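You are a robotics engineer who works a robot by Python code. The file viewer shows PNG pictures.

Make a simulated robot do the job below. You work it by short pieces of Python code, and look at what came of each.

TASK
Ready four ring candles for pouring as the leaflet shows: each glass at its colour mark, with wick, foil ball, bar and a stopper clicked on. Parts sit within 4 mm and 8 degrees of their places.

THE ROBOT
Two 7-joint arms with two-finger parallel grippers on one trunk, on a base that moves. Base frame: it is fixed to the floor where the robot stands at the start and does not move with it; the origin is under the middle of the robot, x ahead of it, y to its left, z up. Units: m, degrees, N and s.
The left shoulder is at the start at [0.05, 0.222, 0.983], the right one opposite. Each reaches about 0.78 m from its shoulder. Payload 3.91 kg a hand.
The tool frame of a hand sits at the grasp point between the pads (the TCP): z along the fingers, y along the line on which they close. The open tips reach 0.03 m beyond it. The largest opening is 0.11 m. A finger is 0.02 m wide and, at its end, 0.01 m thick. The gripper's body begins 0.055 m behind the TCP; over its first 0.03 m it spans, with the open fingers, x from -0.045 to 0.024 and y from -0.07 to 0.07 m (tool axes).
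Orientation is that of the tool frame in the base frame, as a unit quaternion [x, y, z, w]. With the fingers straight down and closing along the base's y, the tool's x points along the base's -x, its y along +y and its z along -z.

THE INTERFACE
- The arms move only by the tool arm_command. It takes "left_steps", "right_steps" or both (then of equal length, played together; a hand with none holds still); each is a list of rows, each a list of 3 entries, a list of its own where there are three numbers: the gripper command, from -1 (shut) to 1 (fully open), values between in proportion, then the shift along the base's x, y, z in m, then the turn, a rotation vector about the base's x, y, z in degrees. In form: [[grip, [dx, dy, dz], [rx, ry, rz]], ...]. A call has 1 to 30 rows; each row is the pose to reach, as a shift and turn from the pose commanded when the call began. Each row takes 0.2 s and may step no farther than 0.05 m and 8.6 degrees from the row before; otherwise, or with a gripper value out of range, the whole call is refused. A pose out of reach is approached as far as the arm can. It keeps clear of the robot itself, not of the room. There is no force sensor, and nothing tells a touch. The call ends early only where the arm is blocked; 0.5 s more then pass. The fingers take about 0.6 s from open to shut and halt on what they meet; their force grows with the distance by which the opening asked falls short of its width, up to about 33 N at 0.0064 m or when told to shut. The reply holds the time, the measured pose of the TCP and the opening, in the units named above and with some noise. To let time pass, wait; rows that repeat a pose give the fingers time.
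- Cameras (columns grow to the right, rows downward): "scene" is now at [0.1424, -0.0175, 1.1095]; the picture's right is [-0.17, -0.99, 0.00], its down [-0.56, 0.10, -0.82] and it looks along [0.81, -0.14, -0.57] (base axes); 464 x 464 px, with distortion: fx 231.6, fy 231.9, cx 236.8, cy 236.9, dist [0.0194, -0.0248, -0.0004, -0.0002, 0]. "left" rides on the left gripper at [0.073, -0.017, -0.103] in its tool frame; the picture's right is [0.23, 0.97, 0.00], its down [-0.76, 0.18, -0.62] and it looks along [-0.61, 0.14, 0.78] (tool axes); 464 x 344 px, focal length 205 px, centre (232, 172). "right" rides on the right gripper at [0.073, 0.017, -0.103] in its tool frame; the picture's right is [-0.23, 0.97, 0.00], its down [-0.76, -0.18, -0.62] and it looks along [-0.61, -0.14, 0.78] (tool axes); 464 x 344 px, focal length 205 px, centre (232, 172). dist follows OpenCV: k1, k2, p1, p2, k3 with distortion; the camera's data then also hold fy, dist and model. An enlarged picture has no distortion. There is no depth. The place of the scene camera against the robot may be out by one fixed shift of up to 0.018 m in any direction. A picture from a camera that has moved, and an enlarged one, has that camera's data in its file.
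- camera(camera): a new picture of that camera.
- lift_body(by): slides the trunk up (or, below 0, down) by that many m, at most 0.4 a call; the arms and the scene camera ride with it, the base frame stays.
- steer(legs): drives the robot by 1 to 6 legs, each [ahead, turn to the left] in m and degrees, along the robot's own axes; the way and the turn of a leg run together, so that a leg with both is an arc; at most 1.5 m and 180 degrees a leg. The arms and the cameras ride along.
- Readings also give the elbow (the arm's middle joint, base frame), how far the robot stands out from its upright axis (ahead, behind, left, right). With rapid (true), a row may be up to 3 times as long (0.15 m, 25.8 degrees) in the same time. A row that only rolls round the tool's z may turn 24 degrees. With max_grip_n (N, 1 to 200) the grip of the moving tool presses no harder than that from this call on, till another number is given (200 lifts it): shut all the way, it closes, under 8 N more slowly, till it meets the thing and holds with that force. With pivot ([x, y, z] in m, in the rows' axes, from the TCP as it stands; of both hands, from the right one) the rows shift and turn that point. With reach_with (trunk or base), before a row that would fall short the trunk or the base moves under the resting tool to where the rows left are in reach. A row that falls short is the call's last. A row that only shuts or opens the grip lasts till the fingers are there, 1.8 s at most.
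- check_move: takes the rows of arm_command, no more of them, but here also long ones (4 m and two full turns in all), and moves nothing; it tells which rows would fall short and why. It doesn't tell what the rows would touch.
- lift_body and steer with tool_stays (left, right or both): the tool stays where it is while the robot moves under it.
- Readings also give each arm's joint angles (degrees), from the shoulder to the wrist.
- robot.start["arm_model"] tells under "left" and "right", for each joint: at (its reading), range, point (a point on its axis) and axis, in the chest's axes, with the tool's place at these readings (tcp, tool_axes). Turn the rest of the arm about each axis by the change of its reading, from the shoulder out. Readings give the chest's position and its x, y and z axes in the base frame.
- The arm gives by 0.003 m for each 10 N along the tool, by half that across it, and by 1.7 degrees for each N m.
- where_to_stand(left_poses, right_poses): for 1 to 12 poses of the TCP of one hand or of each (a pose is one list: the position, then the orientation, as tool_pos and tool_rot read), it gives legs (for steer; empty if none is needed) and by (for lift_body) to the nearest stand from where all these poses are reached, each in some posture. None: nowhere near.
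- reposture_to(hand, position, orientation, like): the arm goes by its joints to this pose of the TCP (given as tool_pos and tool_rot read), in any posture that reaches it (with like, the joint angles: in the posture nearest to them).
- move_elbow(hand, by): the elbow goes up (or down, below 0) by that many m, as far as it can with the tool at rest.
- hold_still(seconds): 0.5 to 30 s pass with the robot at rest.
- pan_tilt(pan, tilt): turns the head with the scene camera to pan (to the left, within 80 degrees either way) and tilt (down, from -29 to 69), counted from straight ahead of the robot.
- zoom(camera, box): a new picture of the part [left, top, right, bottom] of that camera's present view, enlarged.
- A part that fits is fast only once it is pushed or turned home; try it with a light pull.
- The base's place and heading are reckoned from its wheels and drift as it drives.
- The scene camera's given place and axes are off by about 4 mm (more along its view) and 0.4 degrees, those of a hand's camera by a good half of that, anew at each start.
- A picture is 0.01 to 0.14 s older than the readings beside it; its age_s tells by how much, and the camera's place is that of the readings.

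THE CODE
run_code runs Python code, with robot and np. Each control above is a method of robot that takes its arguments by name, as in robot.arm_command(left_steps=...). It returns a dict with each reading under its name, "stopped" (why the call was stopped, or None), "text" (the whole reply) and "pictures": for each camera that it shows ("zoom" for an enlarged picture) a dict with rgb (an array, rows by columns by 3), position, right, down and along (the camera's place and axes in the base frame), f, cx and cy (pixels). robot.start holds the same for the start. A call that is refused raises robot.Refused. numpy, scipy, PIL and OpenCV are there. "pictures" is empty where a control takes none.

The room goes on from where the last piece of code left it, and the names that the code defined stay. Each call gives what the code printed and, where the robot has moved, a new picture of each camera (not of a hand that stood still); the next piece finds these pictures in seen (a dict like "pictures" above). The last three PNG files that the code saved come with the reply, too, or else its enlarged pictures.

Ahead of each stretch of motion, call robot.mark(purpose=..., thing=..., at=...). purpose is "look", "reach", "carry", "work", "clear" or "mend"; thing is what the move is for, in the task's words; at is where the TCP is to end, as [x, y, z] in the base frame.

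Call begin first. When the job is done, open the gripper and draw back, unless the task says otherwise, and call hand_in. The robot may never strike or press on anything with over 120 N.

Request:
begin()

```text
The code runs in /workdir/runs/start0.
t: 0.0
left_tool_pos: [0.3381, 0.0485, 1.1398]
left_tool_rot: [0.0, 1.0, 0.0, 0.0]
left_grip_width: 0.1099
left_joint angles: [135.9, 16.7, -83.6, 77.4, 132.4, -115.2, 73.4]
left_elbow: [0.2488, 0.2906, 1.1929]
right_tool_pos: [0.3199, -0.2452, 1.1032]
right_tool_rot: [0.0, 1.0, 0.0, 0.0]
right_grip_width: 0.11
right_joint angles: [-8.9, 137.8, 44.9, 98.6, -36.7, 104.2, -140.5]
right_elbow: [0.0995, -0.4133, 1.2086]
trunk travel left (down, up): [-0.225, 0.257]
robot x, y, heading: [0.0038, -0.0009, -0.0]
stands out: [0.383, 0.293, 0.353, 0.487]
chest position: [0.0011, -0.0006, 0.9827]
chest axes: [[1.0, 0.0, 0.0], [0.0, 1.0, 0.0], [0.0, 0.0, 1.0]]
head pan, tilt: [-9.7, 34.9]
at 0 s; pictures: scene, right, left
```

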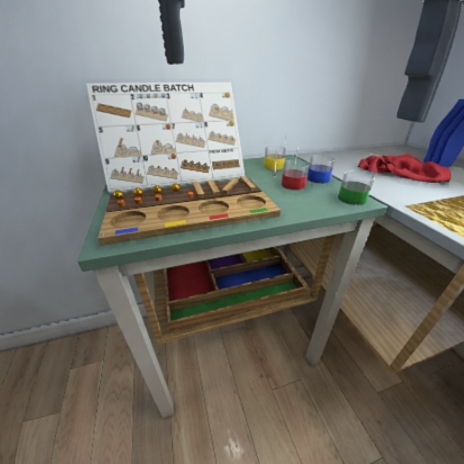

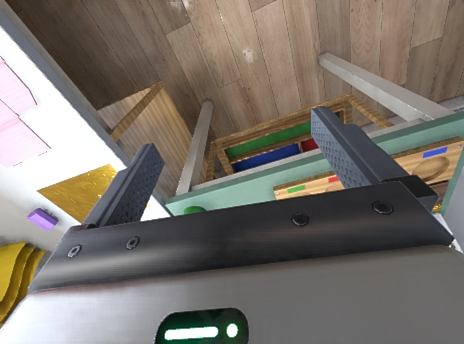

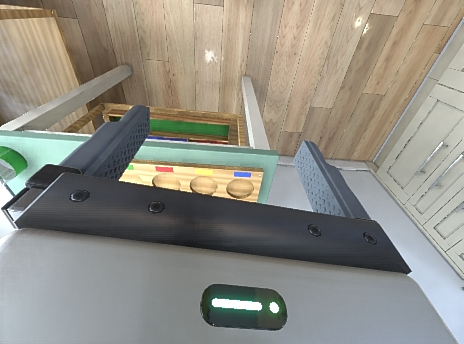

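```python
from PIL import Image
import pprint
print(robot.start.keys())
pprint.pprint(robot.start['arm_model'])
def Z(cam,box,name):
    r=robot.zoom(camera=cam,box=box)
    p=r['pictures']['zoom']
    Image.fromarray(p['rgb']).save(name)
    return p
z1=Z('scene',[80,70,250,200],'a.png')
z2=Z('scene',[90,160,290,260],'b.png')
z3=Z('scene',[250,120,390,220],'c.png')
print({k:(v if k!='rgb' else v.shape) for k,v in z1.items()})
print({k:(v if k!='rgb' else v.shape) for k,v in robot.start['pictures']['scene'].items()})
```

```text
dict_keys(['stopped', 'text', 't', 'left_tool_pos', 'left_tool_rot', 'left_grip_width', 'left_joint angles', 'left_elbow', 'right_tool_pos', 'right_tool_rot', 'right_grip_width', 'right_joint angles', 'right_elbow', 'trunk travel left (down, up)', 'robot x, y, heading', 'stands out', 'chest position', 'chest axes', 'head pan, tilt', 'pictures', 'arm_model'])
{'left': {'at': [135.89, 16.67, -83.55, 77.42, 132.42, -115.17, 73.4],
          'axis': [[0.0, -1.0, 0.0],
                   [-0.718, 0.0, 0.696],
                   [-0.6668, -0.2869, -0.6878],
                   [0.7359, -0.1075, -0.6685],
                   [-0.2602, 0.8666, -0.4258],
                   [-0.9579, -0.2872, 0.0008],
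                   [0.0005, 0.0008, 1.0]],
          'point': [[0.05, 0.1578, 0.0],
                    [0.05, 0.2222, 0.0],
                    [0.1095, 0.2479, 0.0614],
                    [0.2508, 0.2886, 0.2104],
                    [0.2873, 0.2185, 0.2618],
                    [0.3382, 0.0487, 0.3452],
                    [0.3382, 0.0487, 0.2902]],
          'range': [[-66.0, 170.0],
                    [-23.0, 147.0],
                    [-147.0, 147.0],
                    [2.0, 144.0],
                    [-164.0, 164.0],
                    [-115.0, 115.0],
                    [-172.0, 172.0]],
          'slides': [False, False, False, False, False, False, False],
          'tcp': [0.3381, 0.0486, 0.1552],
          'tool_axes': [[-1.0, -0.0016, 0.0006],
                        [-0.0016, 1.0, -0.0008],
                        [-0.0005, -0.0008, -1.0]]},
 'right': {'at': [-8.91, 137.76, 44.88, 98.58, -36.7, 104.16, -140.49],
           'axis': [[0.0, -1.0, 0.0],
                    [-0.9879, 0.0, 0.1549],
                    [0.1147, -0.6722, 0.7315],
                    [-0.6233, 0.5246, 0.5799],
                    [0.7478, 0.6168, 0.2457],
                    [-0.6365, 0.7713, 0.0008],
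                    [0.0003, 0.0013, -1.0]],
           'point': [[0.05, -0.1578, 0.0],
                     [0.05, -0.2222, 0.0],
                     [0.0602, -0.2823, 0.0653],
                     [0.0996, -0.4118, 0.2249],
                     [0.1731, -0.3667, 0.263],
                     [0.3195, -0.2459, 0.3112],
                     [0.3196, -0.2458, 0.2562]],
           'range': [[-66.0, 170.0],
                     [-23.0, 147.0],
                     [-147.0, 147.0],
                     [2.0, 144.0],
                     [-164.0, 164.0],
                     [-115.0, 115.0],
                     [-172.0, 172.0]],
           'slides': [False, False, False, False, False, False, False],
           'tcp': [0.3196, -0.2457, 0.1212],
           'tool_axes': [[-1.0, -0.0003, -0.0003],
                         [-0.0003, 1.0, 0.0013],
                         [0.0003, 0.0013, -1.0]]}}
{'position': array([ 0.1424, -0.0175,  1.1095]), 'right': array([-0.1688, -0.9857,  0.    ]), 'down': array([-0.5639,  0.0966, -0.8202]), 'along': array([ 0.8084, -0.1384, -0.5721]), 'f': 629.9, 'cx': 428.0, 'cy': 509.2, 'age_s': 0.045, 'rgb': (464, 464, 3)}
{'position': array([ 0.1424, -0.0175,  1.1095]), 'right': array([-0.1688, -0.9857,  0.    ]), 'down': array([-0.5639,  0.0966, -0.8202]), 'along': array([ 0.8084, -0.1384, -0.5721]), 'f': 231.6, 'cx': 236.8, 'cy': 236.9, 'fy': 231.9, 'dist': array([ 0.0194, -0.0248, -0.0004, -0.0002,  0.    ]), 'model': 'radial', 'age_s': 0.045, 'rgb': (464, 464, 3)}
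at 0 s; pictures: a.png, b.png, c.png
```

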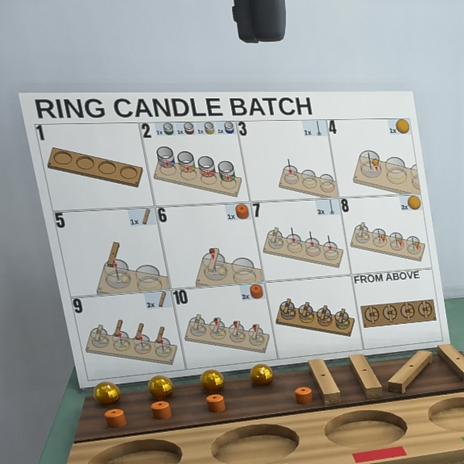

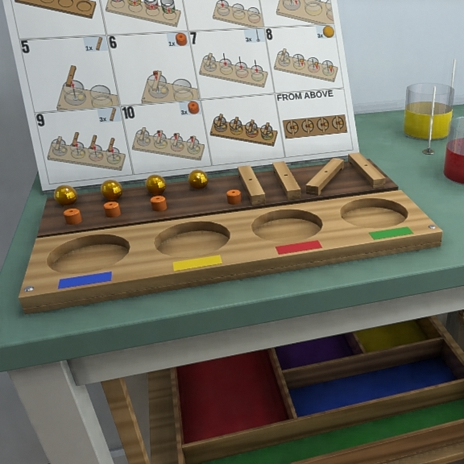

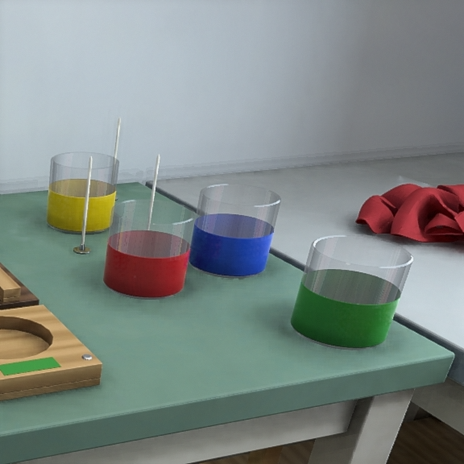

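```python
import cv2
def ZZ(cam,box,name,s=2):
    r=robot.zoom(camera=cam,box=box)
    p=r['pictures']['zoom']
    im=Image.fromarray(p['rgb']); im=im.resize((im.width*s,im.height*s),Image.LANCZOS); im.save(name)
    return p
ZZ('scene',[88,88,166,166],'a.png')
ZZ('scene',[160,86,238,164],'b.png')
ZZ('scene',[98,122,176,200],'c.png')
```

```text
at 0 s; pictures: a.png, b.png, c.png
```

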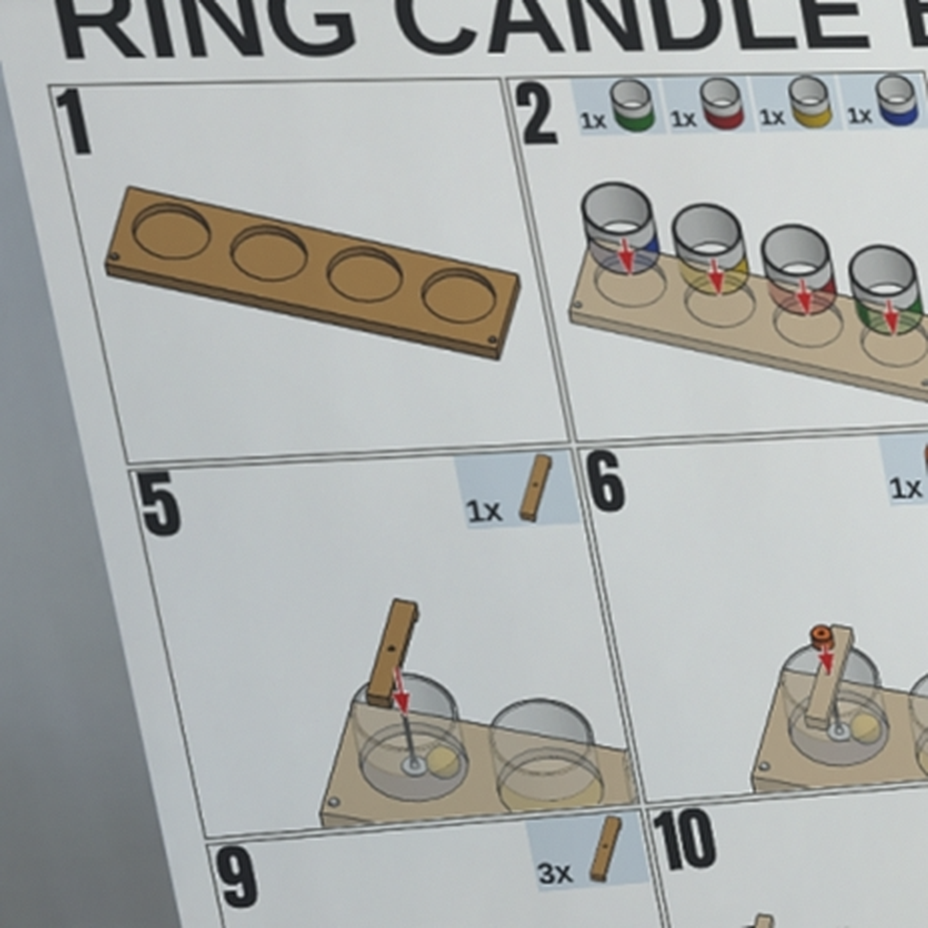

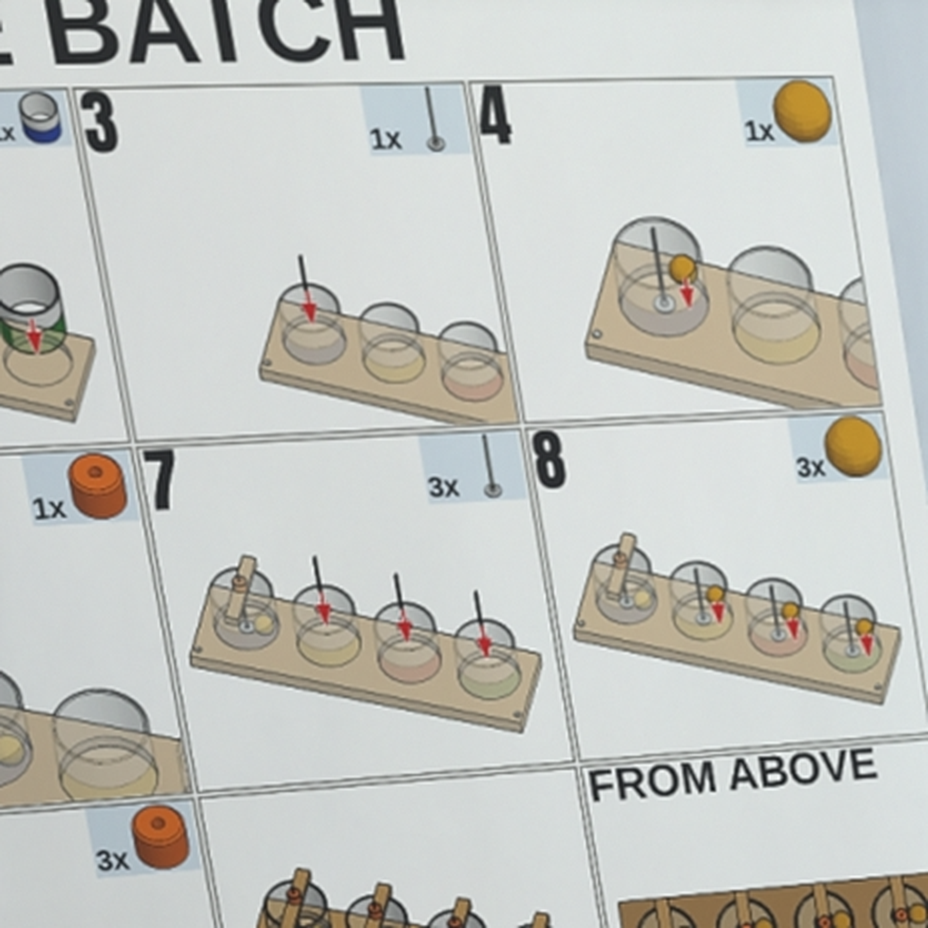

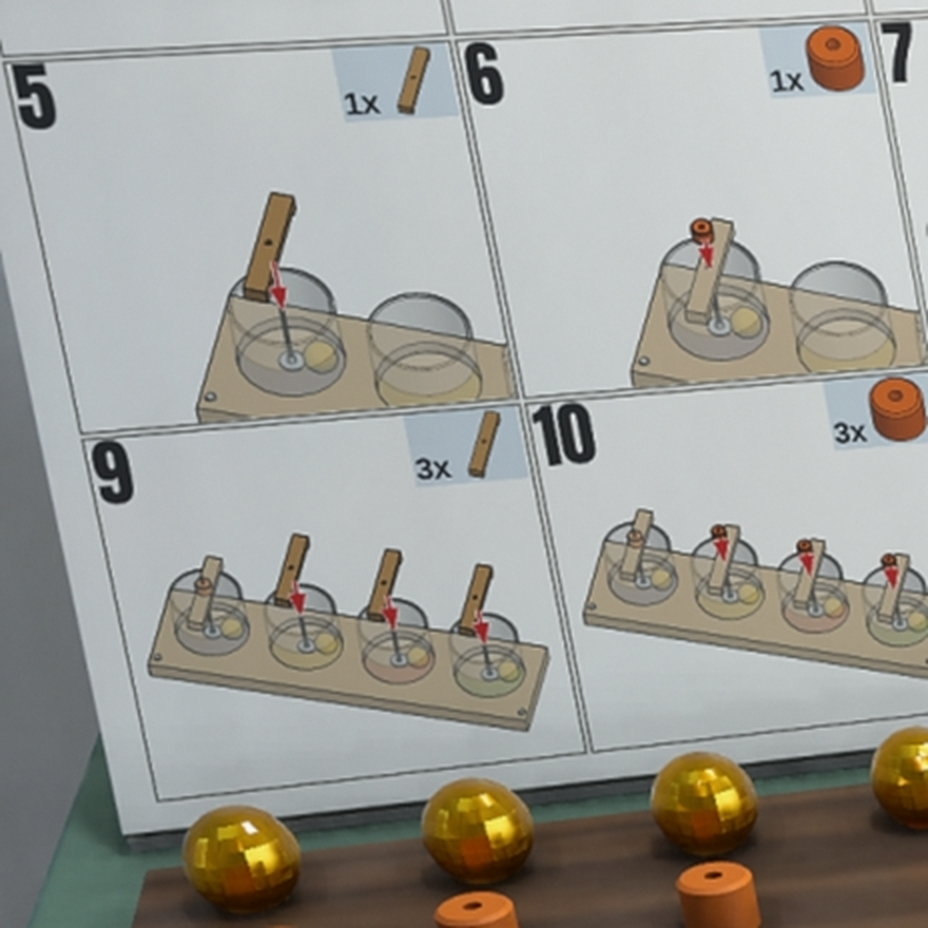

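```python
ZZ('scene',[172,135,250,190],'a.png')
ZZ('scene',[205,145,245,180],'b.png')
ZZ('scene',[180,155,270,215],'c.png')
```

```text
at 0 s; pictures: a.png, b.png, c.png
```

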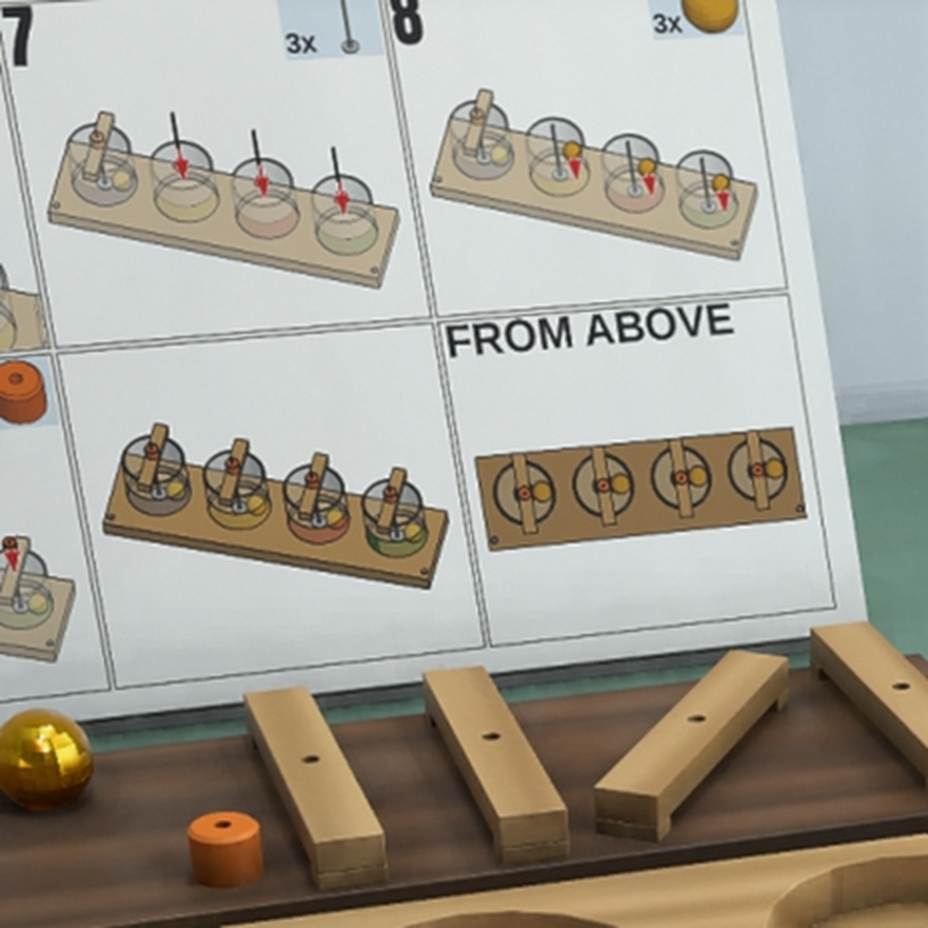

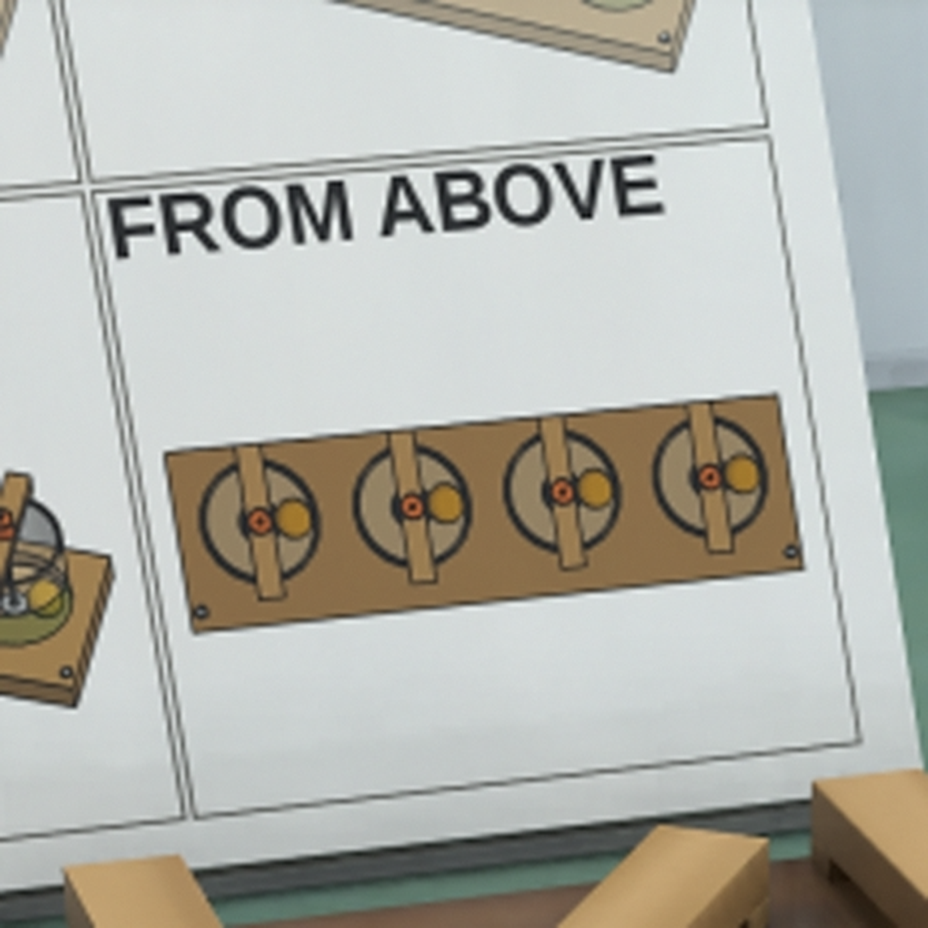

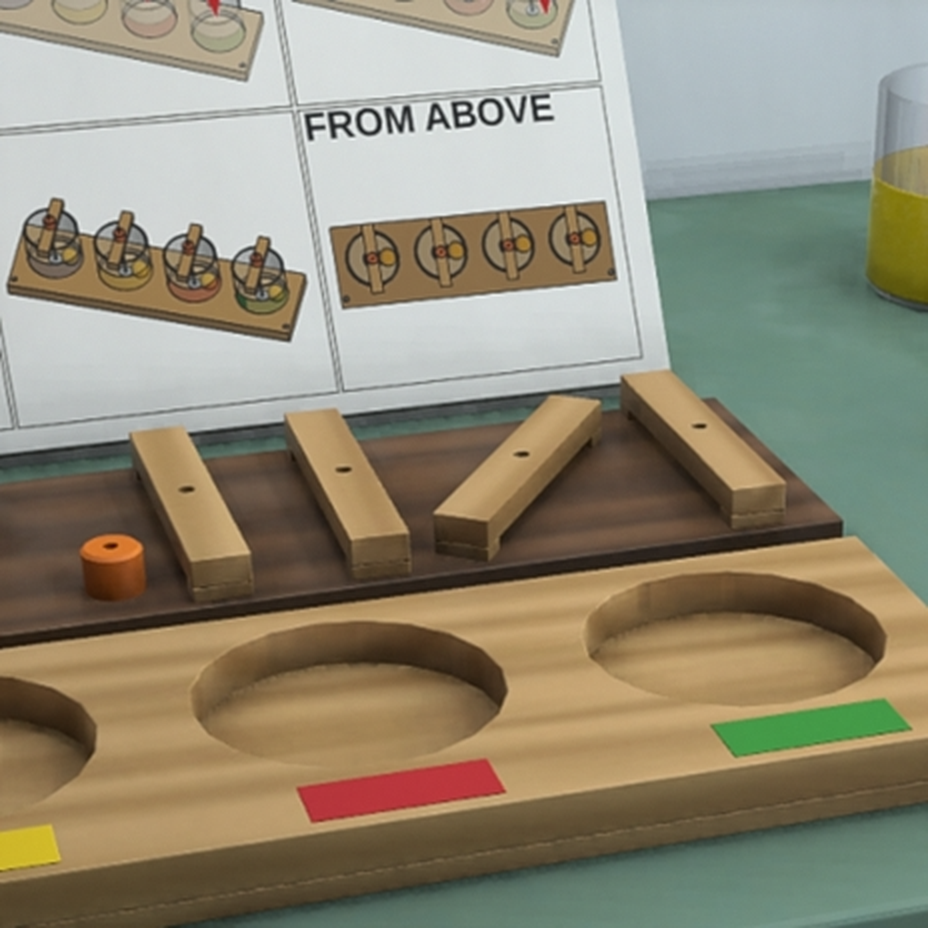

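```python
ZZ('scene',[255,130,345,200],'a.png')
pl=ZZ('left',[110,120,290,230],'b.png')
pr=ZZ('right',[260,120,464,220],'c.png')
for p in (pl,pr): print({k:(v if k!='rgb' else v.shape) for k,v in p.items()})
```

```text
{'position': array([0.2658, 0.032 , 1.2412]), 'right': array([-2.295e-01,  9.733e-01, -4.000e-04]), 'down': array([0.762 , 0.1799, 0.6221]), 'along': array([ 0.6056,  0.1425, -0.7829]), 'f': 528.7, 'cx': 314.5, 'cy': 164.3, 'age_s': 0.029, 'rgb': (344, 464, 3)}
{'position': array([ 0.2471, -0.2271,  1.2074]), 'right': array([0.2276, 0.9737, 0.0012]), 'down': array([ 0.7613, -0.1788,  0.6232]), 'along': array([ 0.6071, -0.1409, -0.782 ]), 'f': 466.5, 'cx': -63.7, 'cy': 176.5, 'age_s': 0.036, 'rgb': (344, 464, 3)}
at 0 s; pictures: a.png, b.png, c.png
```

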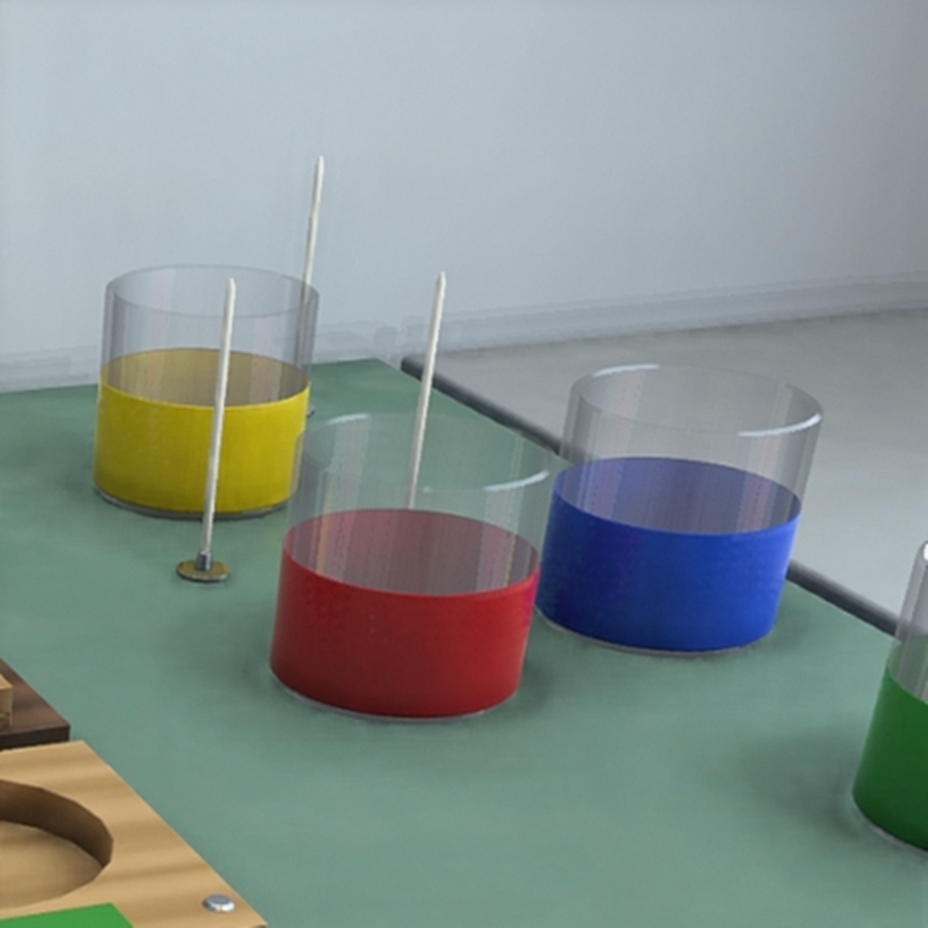

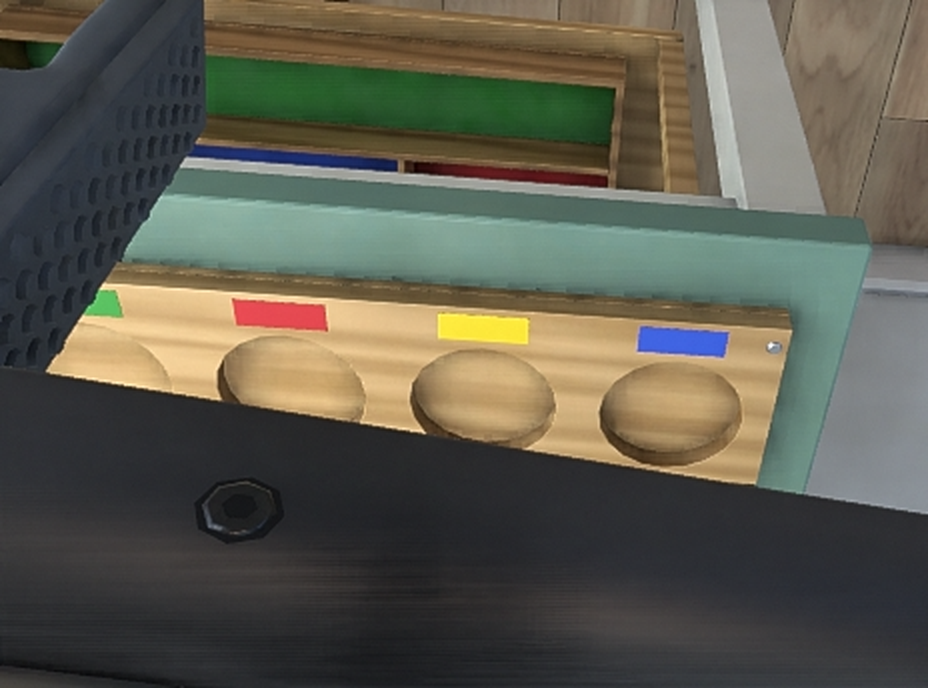

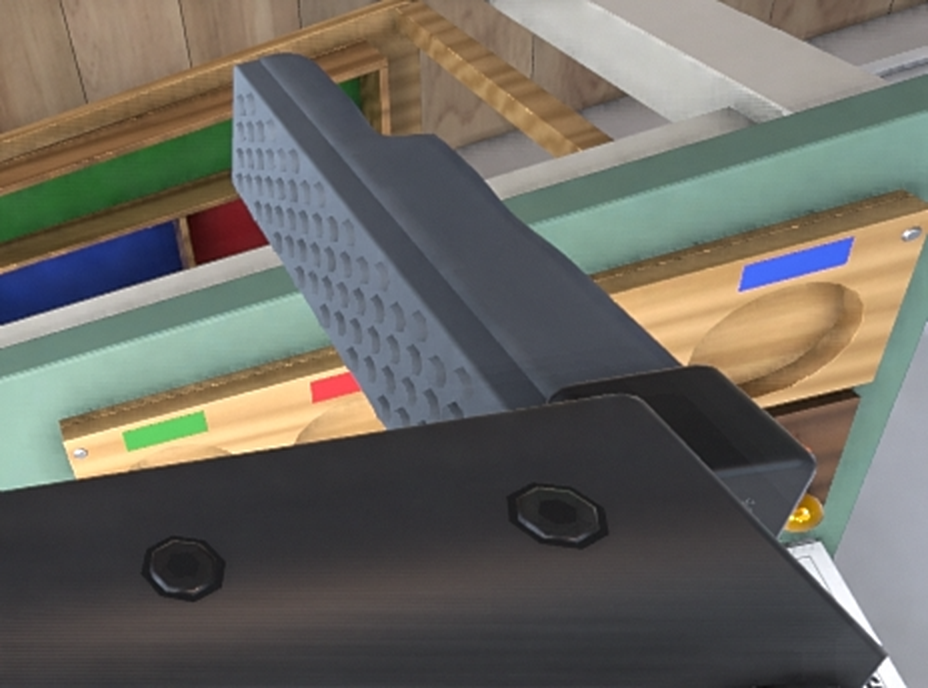

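```python
np.set_printoptions(precision=4,suppress=True,linewidth=150)
def ray(p,u,v):
    if 'dist' in p and p['dist'] is not None:
        K=np.array([[p['f'],0,p['cx']],[0,p.get('fy',p['f']),p['cy']],[0,0,1]])
        x,y=cv2.undistortPoints(np.array([[[u,v]]],float),K,np.array(p['dist']))[0,0]
    else:
        x=(u-p['cx'])/p['f']; y=(v-p['cy'])/p['f']
    d=np.array(p['along'])+x*np.array(p['right'])+y*np.array(p['down'])
    return np.array(p['position'],float), d/np.linalg.norm(d)
def proj(p,X):
    X=np.asarray(X,float); d=X-np.array(p['position'])
    z=d@np.array(p['along']); x=d@np.array(p['right'])/z; y=d@np.array(p['down'])/z
    if 'dist' in p and p['dist'] is not None:
        k1,k2,p1,p2,k3=p['dist']; r2=x*x+y*y; s=1+k1*r2+k2*r2*r2+k3*r2**3
        x,y=x*s+2*p1*x*y+p2*(r2+2*x*x), y*s+p1*(r2+2*y*y)+2*p2*x*y
    return np.stack([p['cx']+p['f']*x,p['cy']+p.get('fy',p['f'])*y],-1)
def onz(p,u,v,z):
    o,d=ray(p,u,v); return o+d*(z-o[2])/d[2]
def tri(rs):
    A=np.zeros((3,3));b=np.zeros(3)
    for o,d in rs:
        M=np.eye(3)-np.outer(d,d);A+=M;b+=M@o
    X=np.linalg.solve(A,b)
    return X,[float(np.linalg.norm(np.cross(X-o,d))) for o,d in rs]
def colorc(p,cond):
    im=p['rgb'].astype(int); m=cond(im[...,0],im[...,1],im[...,2]).astype(np.uint8)
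    n,l,st,c=cv2.connectedComponentsWithStats(m)
    return [(st[i].tolist(),c[i].round(2).tolist()) for i in range(1,n) if st[i,4]>60]
ps=ZZ('scene',[90,160,290,260],'a.png')
for nm,p in (('s',ps),('l',pl),('r',pr)):
    print(nm,'blue',colorc(p,lambda r,g,b:(b>r+70)&(b>g+50)))
    print(nm,'green',colorc(p,lambda r,g,b:(g>r+50)&(g>b+50)))
    print(nm,'red',colorc(p,lambda r,g,b:(r>g+90)&(r>b+80)&(b>g-10)))
    print(nm,'yel',colorc(p,lambda r,g,b:(r>b+120)&(g>b+110)&(g>r-35)))
ZZ('scene',[225,110,385,250],'b.png')
ZZ('scene',[330,110,464,250],'c.png')
```

```text
s blue [([59, 273, 52, 15, 407], [84.4, 279.68])]
s green [([371, 228, 40, 11, 235], [390.43, 232.68])]
s red [([277, 241, 43, 13, 276], [297.9, 246.82])]
s yel [([433, 113, 18, 24, 297], [440.77, 124.35]), ([419, 116, 10, 11, 67], [424.16, 119.88]), ([174, 256, 47, 14, 360], [196.51, 262.45])]
l blue [([98, 75, 78, 7, 240], [136.94, 77.95]), ([319, 164, 45, 14, 522], [340.78, 170.4])]
l green [([132, 38, 37, 12, 233], [149.4, 45.02]), ([43, 145, 17, 13, 158], [51.9, 151.94])]
l red [([117, 151, 46, 14, 490], [139.67, 157.03])]
l yel [([219, 157, 45, 15, 575], [241.15, 163.86])]
r blue [([0, 115, 78, 38, 1142], [34.12, 135.04]), ([370, 119, 56, 26, 629], [397.47, 131.8])]
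r green [([66, 71, 22, 16, 130], [76.51, 77.56]), ([0, 80, 63, 37, 591], [31.36, 96.46]), ([62, 206, 41, 19, 380], [82.22, 215.21])]
r red [([156, 186, 24, 14, 197], [166.95, 192.99])]
r yel []
at 0 s; pictures: a.png, b.png, c.png
```

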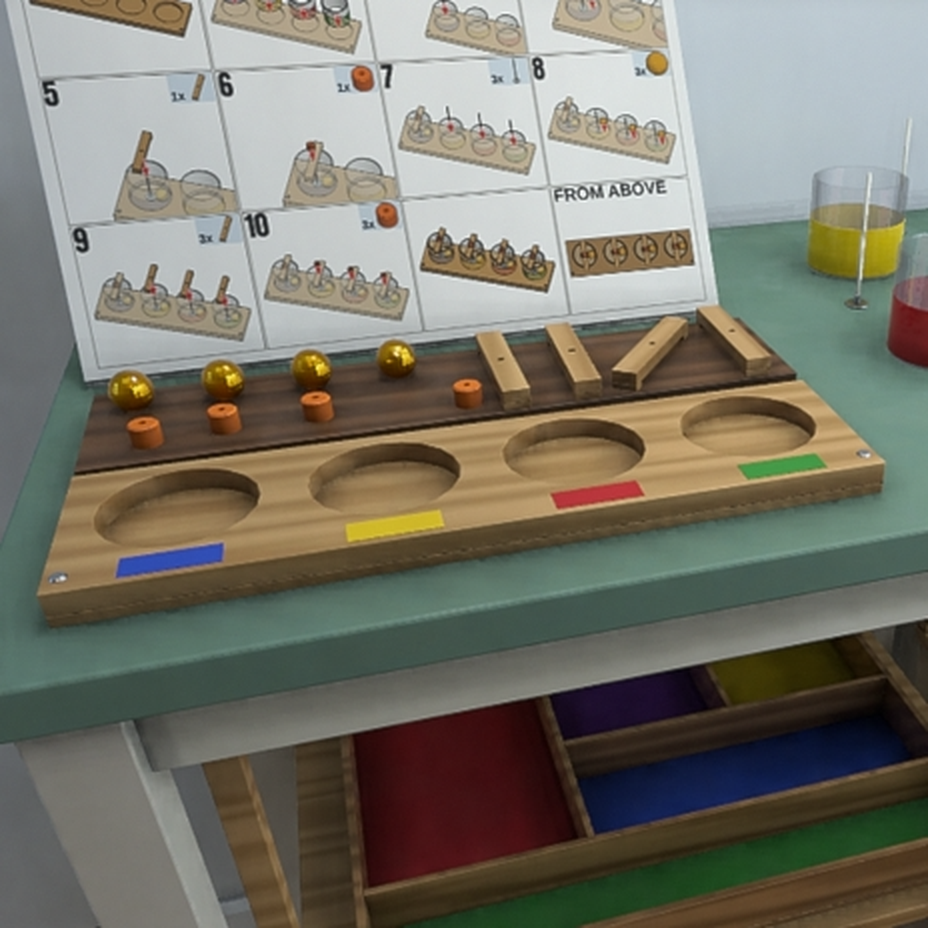

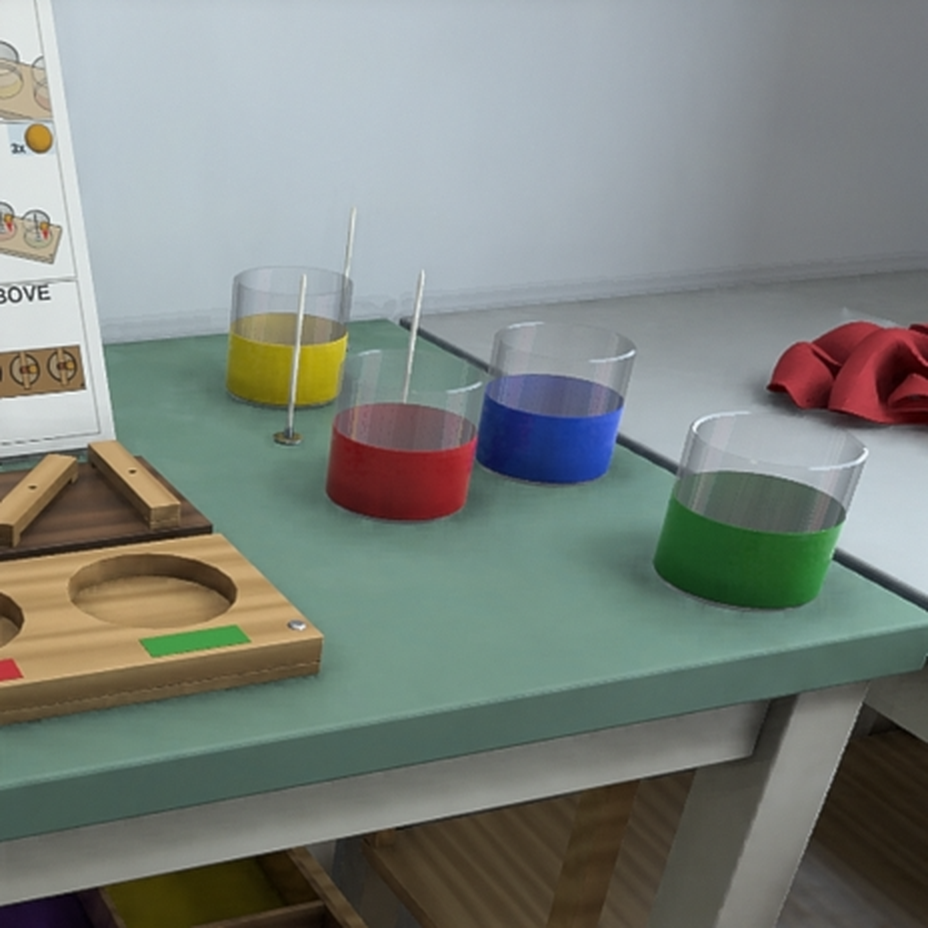

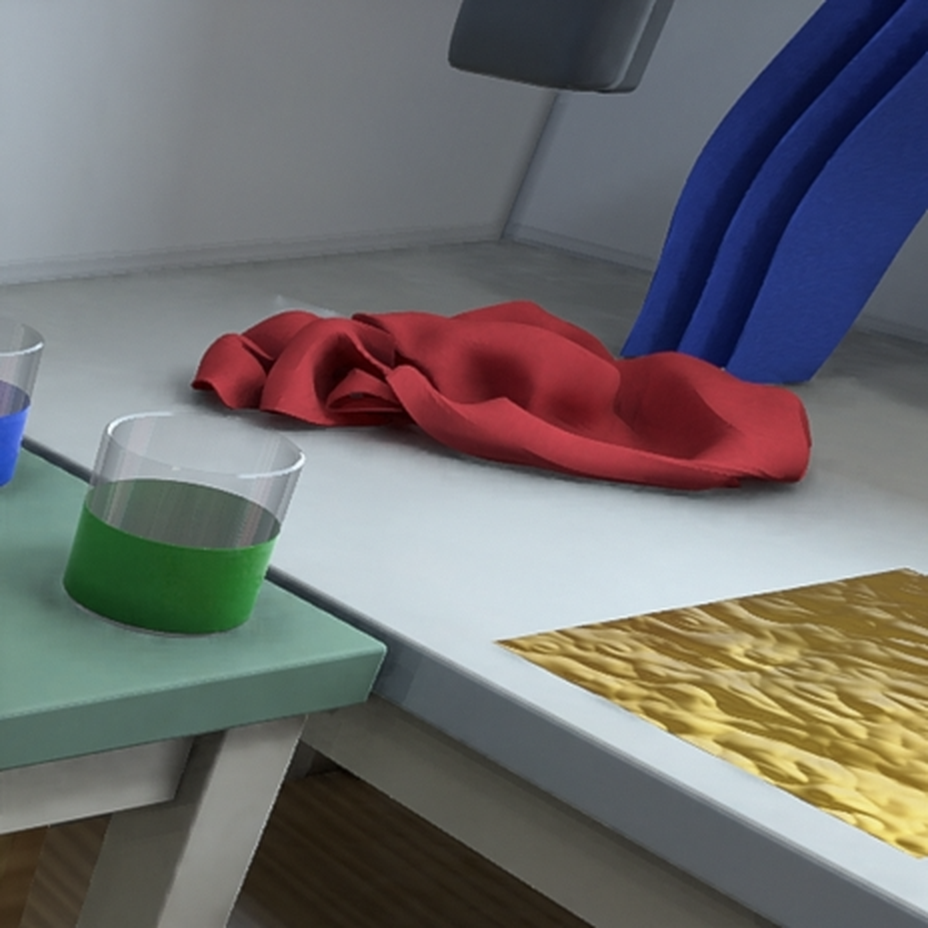

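```python
print('blue',tri([ray(ps,84.4,279.68),ray(pl,340.78,170.4),ray(pr,397.47,131.8)]))
print('blue LR',tri([ray(pl,340.78,170.4),ray(pr,397.47,131.8)]))
print('yel',tri([ray(ps,196.51,262.45),ray(pl,241.15,163.86)]))
print('red',tri([ray(ps,297.9,246.82),ray(pl,139.67,157.03)]))
print('green',tri([ray(ps,390.43,232.68),ray(pr,82.22,215.21)]))
print('screw', tri([ray(pl,773/2-.25,347/2-.25),ray(pr,910/2-.25,234/2-.25)]), tri([ray(ps,58/2-.25,577/2-.25),ray(pl,773/2-.25,347/2-.25),ray(pr,910/2-.25,234/2-.25)]))
```

```text
blue (array([0.5718, 0.1332, 0.8477]), [0.004359993435785494, 0.003273353787351184, 0.0011852074584773906])
blue LR (array([0.5696, 0.1292, 0.8504]), [1.029474634236702e-05, 1.0294746342472633e-05])
yel (array([0.5823, 0.0385, 0.8504]), [0.002945209080055105, 0.0029452090800550896])
red (array([ 0.5978, -0.0559,  0.8488]), [0.002197821296698594, 0.0021978212966985667])
green (array([ 0.6185, -0.1521,  0.8427]), [0.0008545459537183258, 0.0008545459537183042])
screw (array([0.5628, 0.1723, 0.8508]), [0.0001722850961264081, 0.00017228509612631735]) (array([0.565 , 0.1769, 0.8481]), [0.004586886706345625, 0.0033950069303238448, 0.0013443897555648248])
at 0 s; pictures: none, as the robot has not moved
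```

```python
zb=0.8504
M={'blue':onz(pl,340.78,170.4,zb),'yel':onz(pl,241.15,163.86,zb),'red':onz(pl,139.67,157.03,zb),'green':onz(pr,82.22,215.21,zb)}
print(M)
obs={'blue':(84.4,279.68),'yel':(196.51,262.45),'red':(297.9,246.82),'green':(390.43,232.68)}
A=np.zeros((3,3));b=np.zeros(3)
for k in M:
    o,d=ray(ps,*obs[k]); P=np.eye(3)-np.outer(d,d); A+=P; b+=P@(M[k]-o)
sh=np.linalg.solve(A,b); print(sh)
def shp(p,s=None):
    q=dict(p); q['position']=np.array(p['position'])+(sh if s is None else s); return q
pss=shp(ps)
def h(u,v): return (u/2-.25,v/2-.25)
for k in M: print(k,onz(pss,*obs[k],zb))
for nm,uv in dict(FL=(38,594),FR=(884,463),BL=(76,477),BR=(803,381),r1=(177,506),r2=(385,478),r3=(574,452),r4=(749,427)).items(): print(nm,onz(pss,*h(*uv),zb))
print('board bottom front-left', [onz(pss,*h(49,623),z) for z in (0.835,0.83,0.825)])
print('board bottom front-right', [onz(pss,*h(882,492),z) for z in (0.835,0.83,0.825)])
```

```text
{'blue': array([0.5696, 0.1292, 0.8504]), 'yel': array([0.5835, 0.0357, 0.8504]), 'red': array([ 0.5972, -0.0578,  0.8504]), 'green': array([ 0.6098, -0.1543,  0.8504])}
[ 0.0044 -0.0056 -0.0009]
blue [0.5708 0.1302 0.8504]
yel [0.5836 0.0354 0.8504]
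red [ 0.5964 -0.059   0.8504]
green [ 0.609  -0.1532  0.8504]
FL [0.5529 0.1785 0.8504]
FR [ 0.6032 -0.2048  0.8504]
BL [0.6564 0.1913 0.8504]
BR [ 0.7066 -0.1905  0.8504]
r1 [0.6186 0.1365 0.8504]
r2 [0.6297 0.0416 0.8504]
r3 [ 0.6413 -0.0523  0.8504]
r4 [ 0.654  -0.1468  0.8504]
board bottom front-left [array([0.5536, 0.1792, 0.835 ]), array([0.561 , 0.1829, 0.83  ]), array([0.5684, 0.1866, 0.825 ])]
board bottom front-right [array([ 0.6009, -0.2047,  0.835 ]), array([ 0.6092, -0.208 ,  0.83  ]), array([ 0.6175, -0.2113,  0.825 ])]
at 0 s; pictures: none, as the robot has not moved
```

```python
zt=0.835
pg=shp(ZZ('scene',[255,130,345,200],'a.png'))
for nm,uv in dict(w1=(203,571),yel_front=(195,519),yel_L=(94,480),yel_R=(300,480),red_front=(400,722),red_L=(271,660),red_R=(520,675),blue_front=(670,656),blue_R=(777,612),w3=(305,412)).items(): print(nm,onz(pg,*h(*uv),zt))
def vert_h(p,uv,base):
    o,d=ray(p,*uv); t=((base-o)[:2]@d[:2])/(d[:2]@d[:2]); return o+t*d
w1=onz(pg,*h(203,571),zt+0.001)
print('w1 top',vert_h(pg,h(232,279),w1))
pt=shp(ZZ('scene',[225,110,385,250],'b.png'))
for nm,uv in dict(green_front=(757,609),green_L=(654,562),green_R=(826,580),tabBR=(392,319),tabFR=(928,612),leafBR=(115,445)).items(): print(nm,onz(pt,*h(*uv),zt))
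for nm,uv in dict(leafBL=(86,385),leafBR=(717,311),trayBL=(96,397),trayBR=(737,319),trayFR=(796,376)).items(): print(nm,onz(pss,*h(*uv),zt),onz(pss,*h(*uv),zt+0.005))
p0=shp(robot.start['pictures']['scene'])
print('tabFL',onz(p0,78,263,zt),'tabFR',onz(p0,387,208,zt))
```

```text
w1 [ 0.8627 -0.2729  0.835 ]
yel_front [ 0.9108 -0.2852  0.835 ]
yel_L [ 0.9561 -0.2622  0.835 ]
yel_R [ 0.9438 -0.3337  0.835 ]
red_front [ 0.7385 -0.2916  0.835 ]
red_L [ 0.7879 -0.2705  0.835 ]
red_R [ 0.7647 -0.3385  0.835 ]
blue_front [ 0.7708 -0.3883  0.835 ]
blue_R [ 0.7984 -0.4372  0.835 ]
w3 [ 1.0197 -0.3621  0.835 ]
w1 top [ 0.86   -0.2723  0.9258]
green_front [ 0.6228 -0.4136  0.835 ]
green_L [ 0.6752 -0.3938  0.835 ]
green_R [ 0.644  -0.4619  0.835 ]
tabBR [ 1.0824 -0.4192  0.835 ]
tabFR [ 0.6074 -0.4863  0.835 ]
leafBR [ 0.8688 -0.1733  0.835 ]
leafBL [0.8079 0.2308 0.835 ] [0.7958 0.2262 0.84  ]
leafBR [ 0.8654 -0.1719  0.835 ] [ 0.8523 -0.1692  0.84  ]
trayBL [0.7887 0.2202 0.835 ] [0.777  0.2157 0.84  ]
trayBR [ 0.8481 -0.1825  0.835 ] [ 0.8353 -0.1796  0.84  ]
trayFR [ 0.748  -0.1982  0.835 ] [ 0.737 -0.195  0.84 ]
tabFL [0.5012 0.2017 0.835 ] tabFR [ 0.5942 -0.4811  0.835 ]
at 0 s; pictures: a.png, b.png
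```

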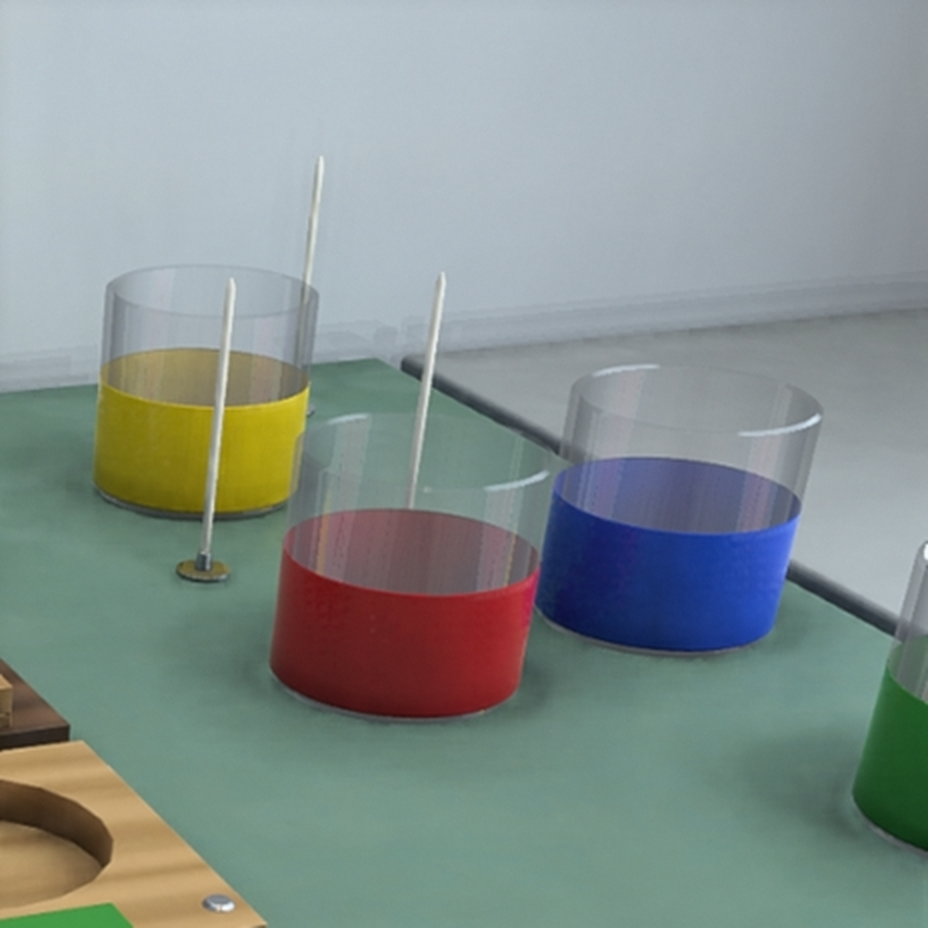

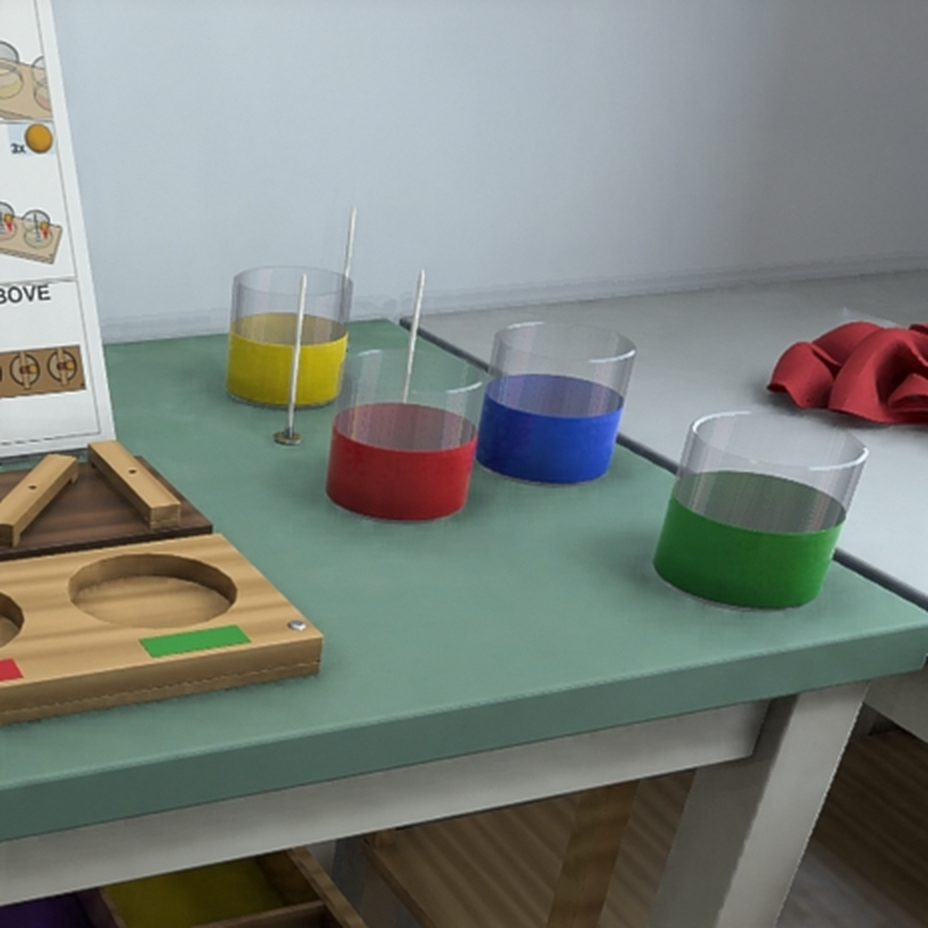

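```python
from scipy.spatial.transform import Rotation as R
PL=robot.start['pictures']['left'];PR=robot.start['pictures']['right']
print('left leg foot',onz(p0,167,417,0),onz(PL,247,77,0))
print('right leg foot',onz(p0,313,365,0),onz(PL,128,68,0),onz(PR,208,102,0))
print('shelf FL',tri([ray(p0,157,342),ray(PL,245,116)]),'shelf FR',tri([ray(p0,318,300),ray(PL,104,104),ray(PR,210,141)]))
Q0=R.from_quat([0,1,0,0])
def ori(yaw=0,tilt=0):
    # yaw about z, then tilt: fingers lean forward (away from camera side)
    return (R.from_euler('z',yaw,degrees=True)*R.from_euler('y',-tilt,degrees=True)*Q0)
print(ori(0,30).as_matrix())
def P(pos,o): return list(map(float,pos))+list(map(float,o.as_quat()))
for t in (0,20,35,50):
    r=robot.where_to_stand(right_poses=[P((1.02,-0.362,0.93),ori(0,t)),P((0.6186,0.1365,0.93),ori(45,t)),P((0.655,-0.43,0.89),ori(0,0))])
    print(t,r['text'])
```

```text
left leg foot [0.5334 0.1908 0.    ] [0.5391 0.1831 0.    ]
right leg foot [ 0.6258 -0.4654  0.    ] [ 0.6451 -0.4679  0.    ] [ 0.6362 -0.4623  0.    ]
shelf FL (array([0.6068, 0.1651, 0.3971]), [0.004586869213298326, 0.004586869213298341]) shelf FR (array([ 0.6962, -0.4355,  0.3748]), [0.008406495936415556, 0.008852221344829395, 0.004219422051567907])
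[[-0.866  0.     0.5  ]
 [ 0.     1.     0.   ]
 [-0.5    0.    -0.866]]
0 legs: [[0.0, -26.6], [0.3354, 0.0], [0.0, 86.6]]
by: 0.1
20 legs: [[0.0, -26.6], [0.3354, 0.0], [0.0, 56.6]]
by: 0.1
35 legs: [[0.0, -26.6], [0.3354, 0.0], [0.0, 56.6]]
by: 0.0
50 legs: [[0.0, -26.6], [0.3354, 0.0], [0.0, 41.6]]
by: 0.0
at 0 s; pictures: scene
```

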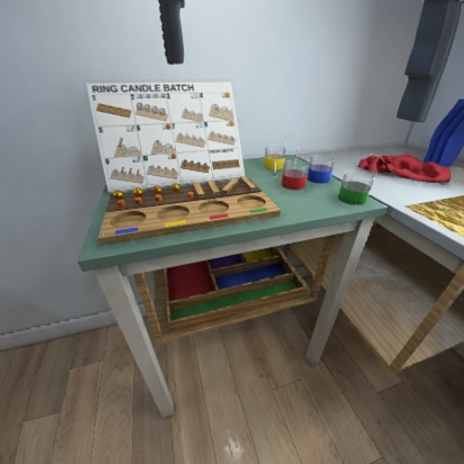

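```python
f1=ZZ('scene',[130,0,210,80],'a.png')
f2=ZZ('scene',[335,0,464,129],'b.png')
f3=ZZ('left',[260,110,420,240],'c.png')
```

```text
at 0 s; pictures: a.png, b.png, c.png
```

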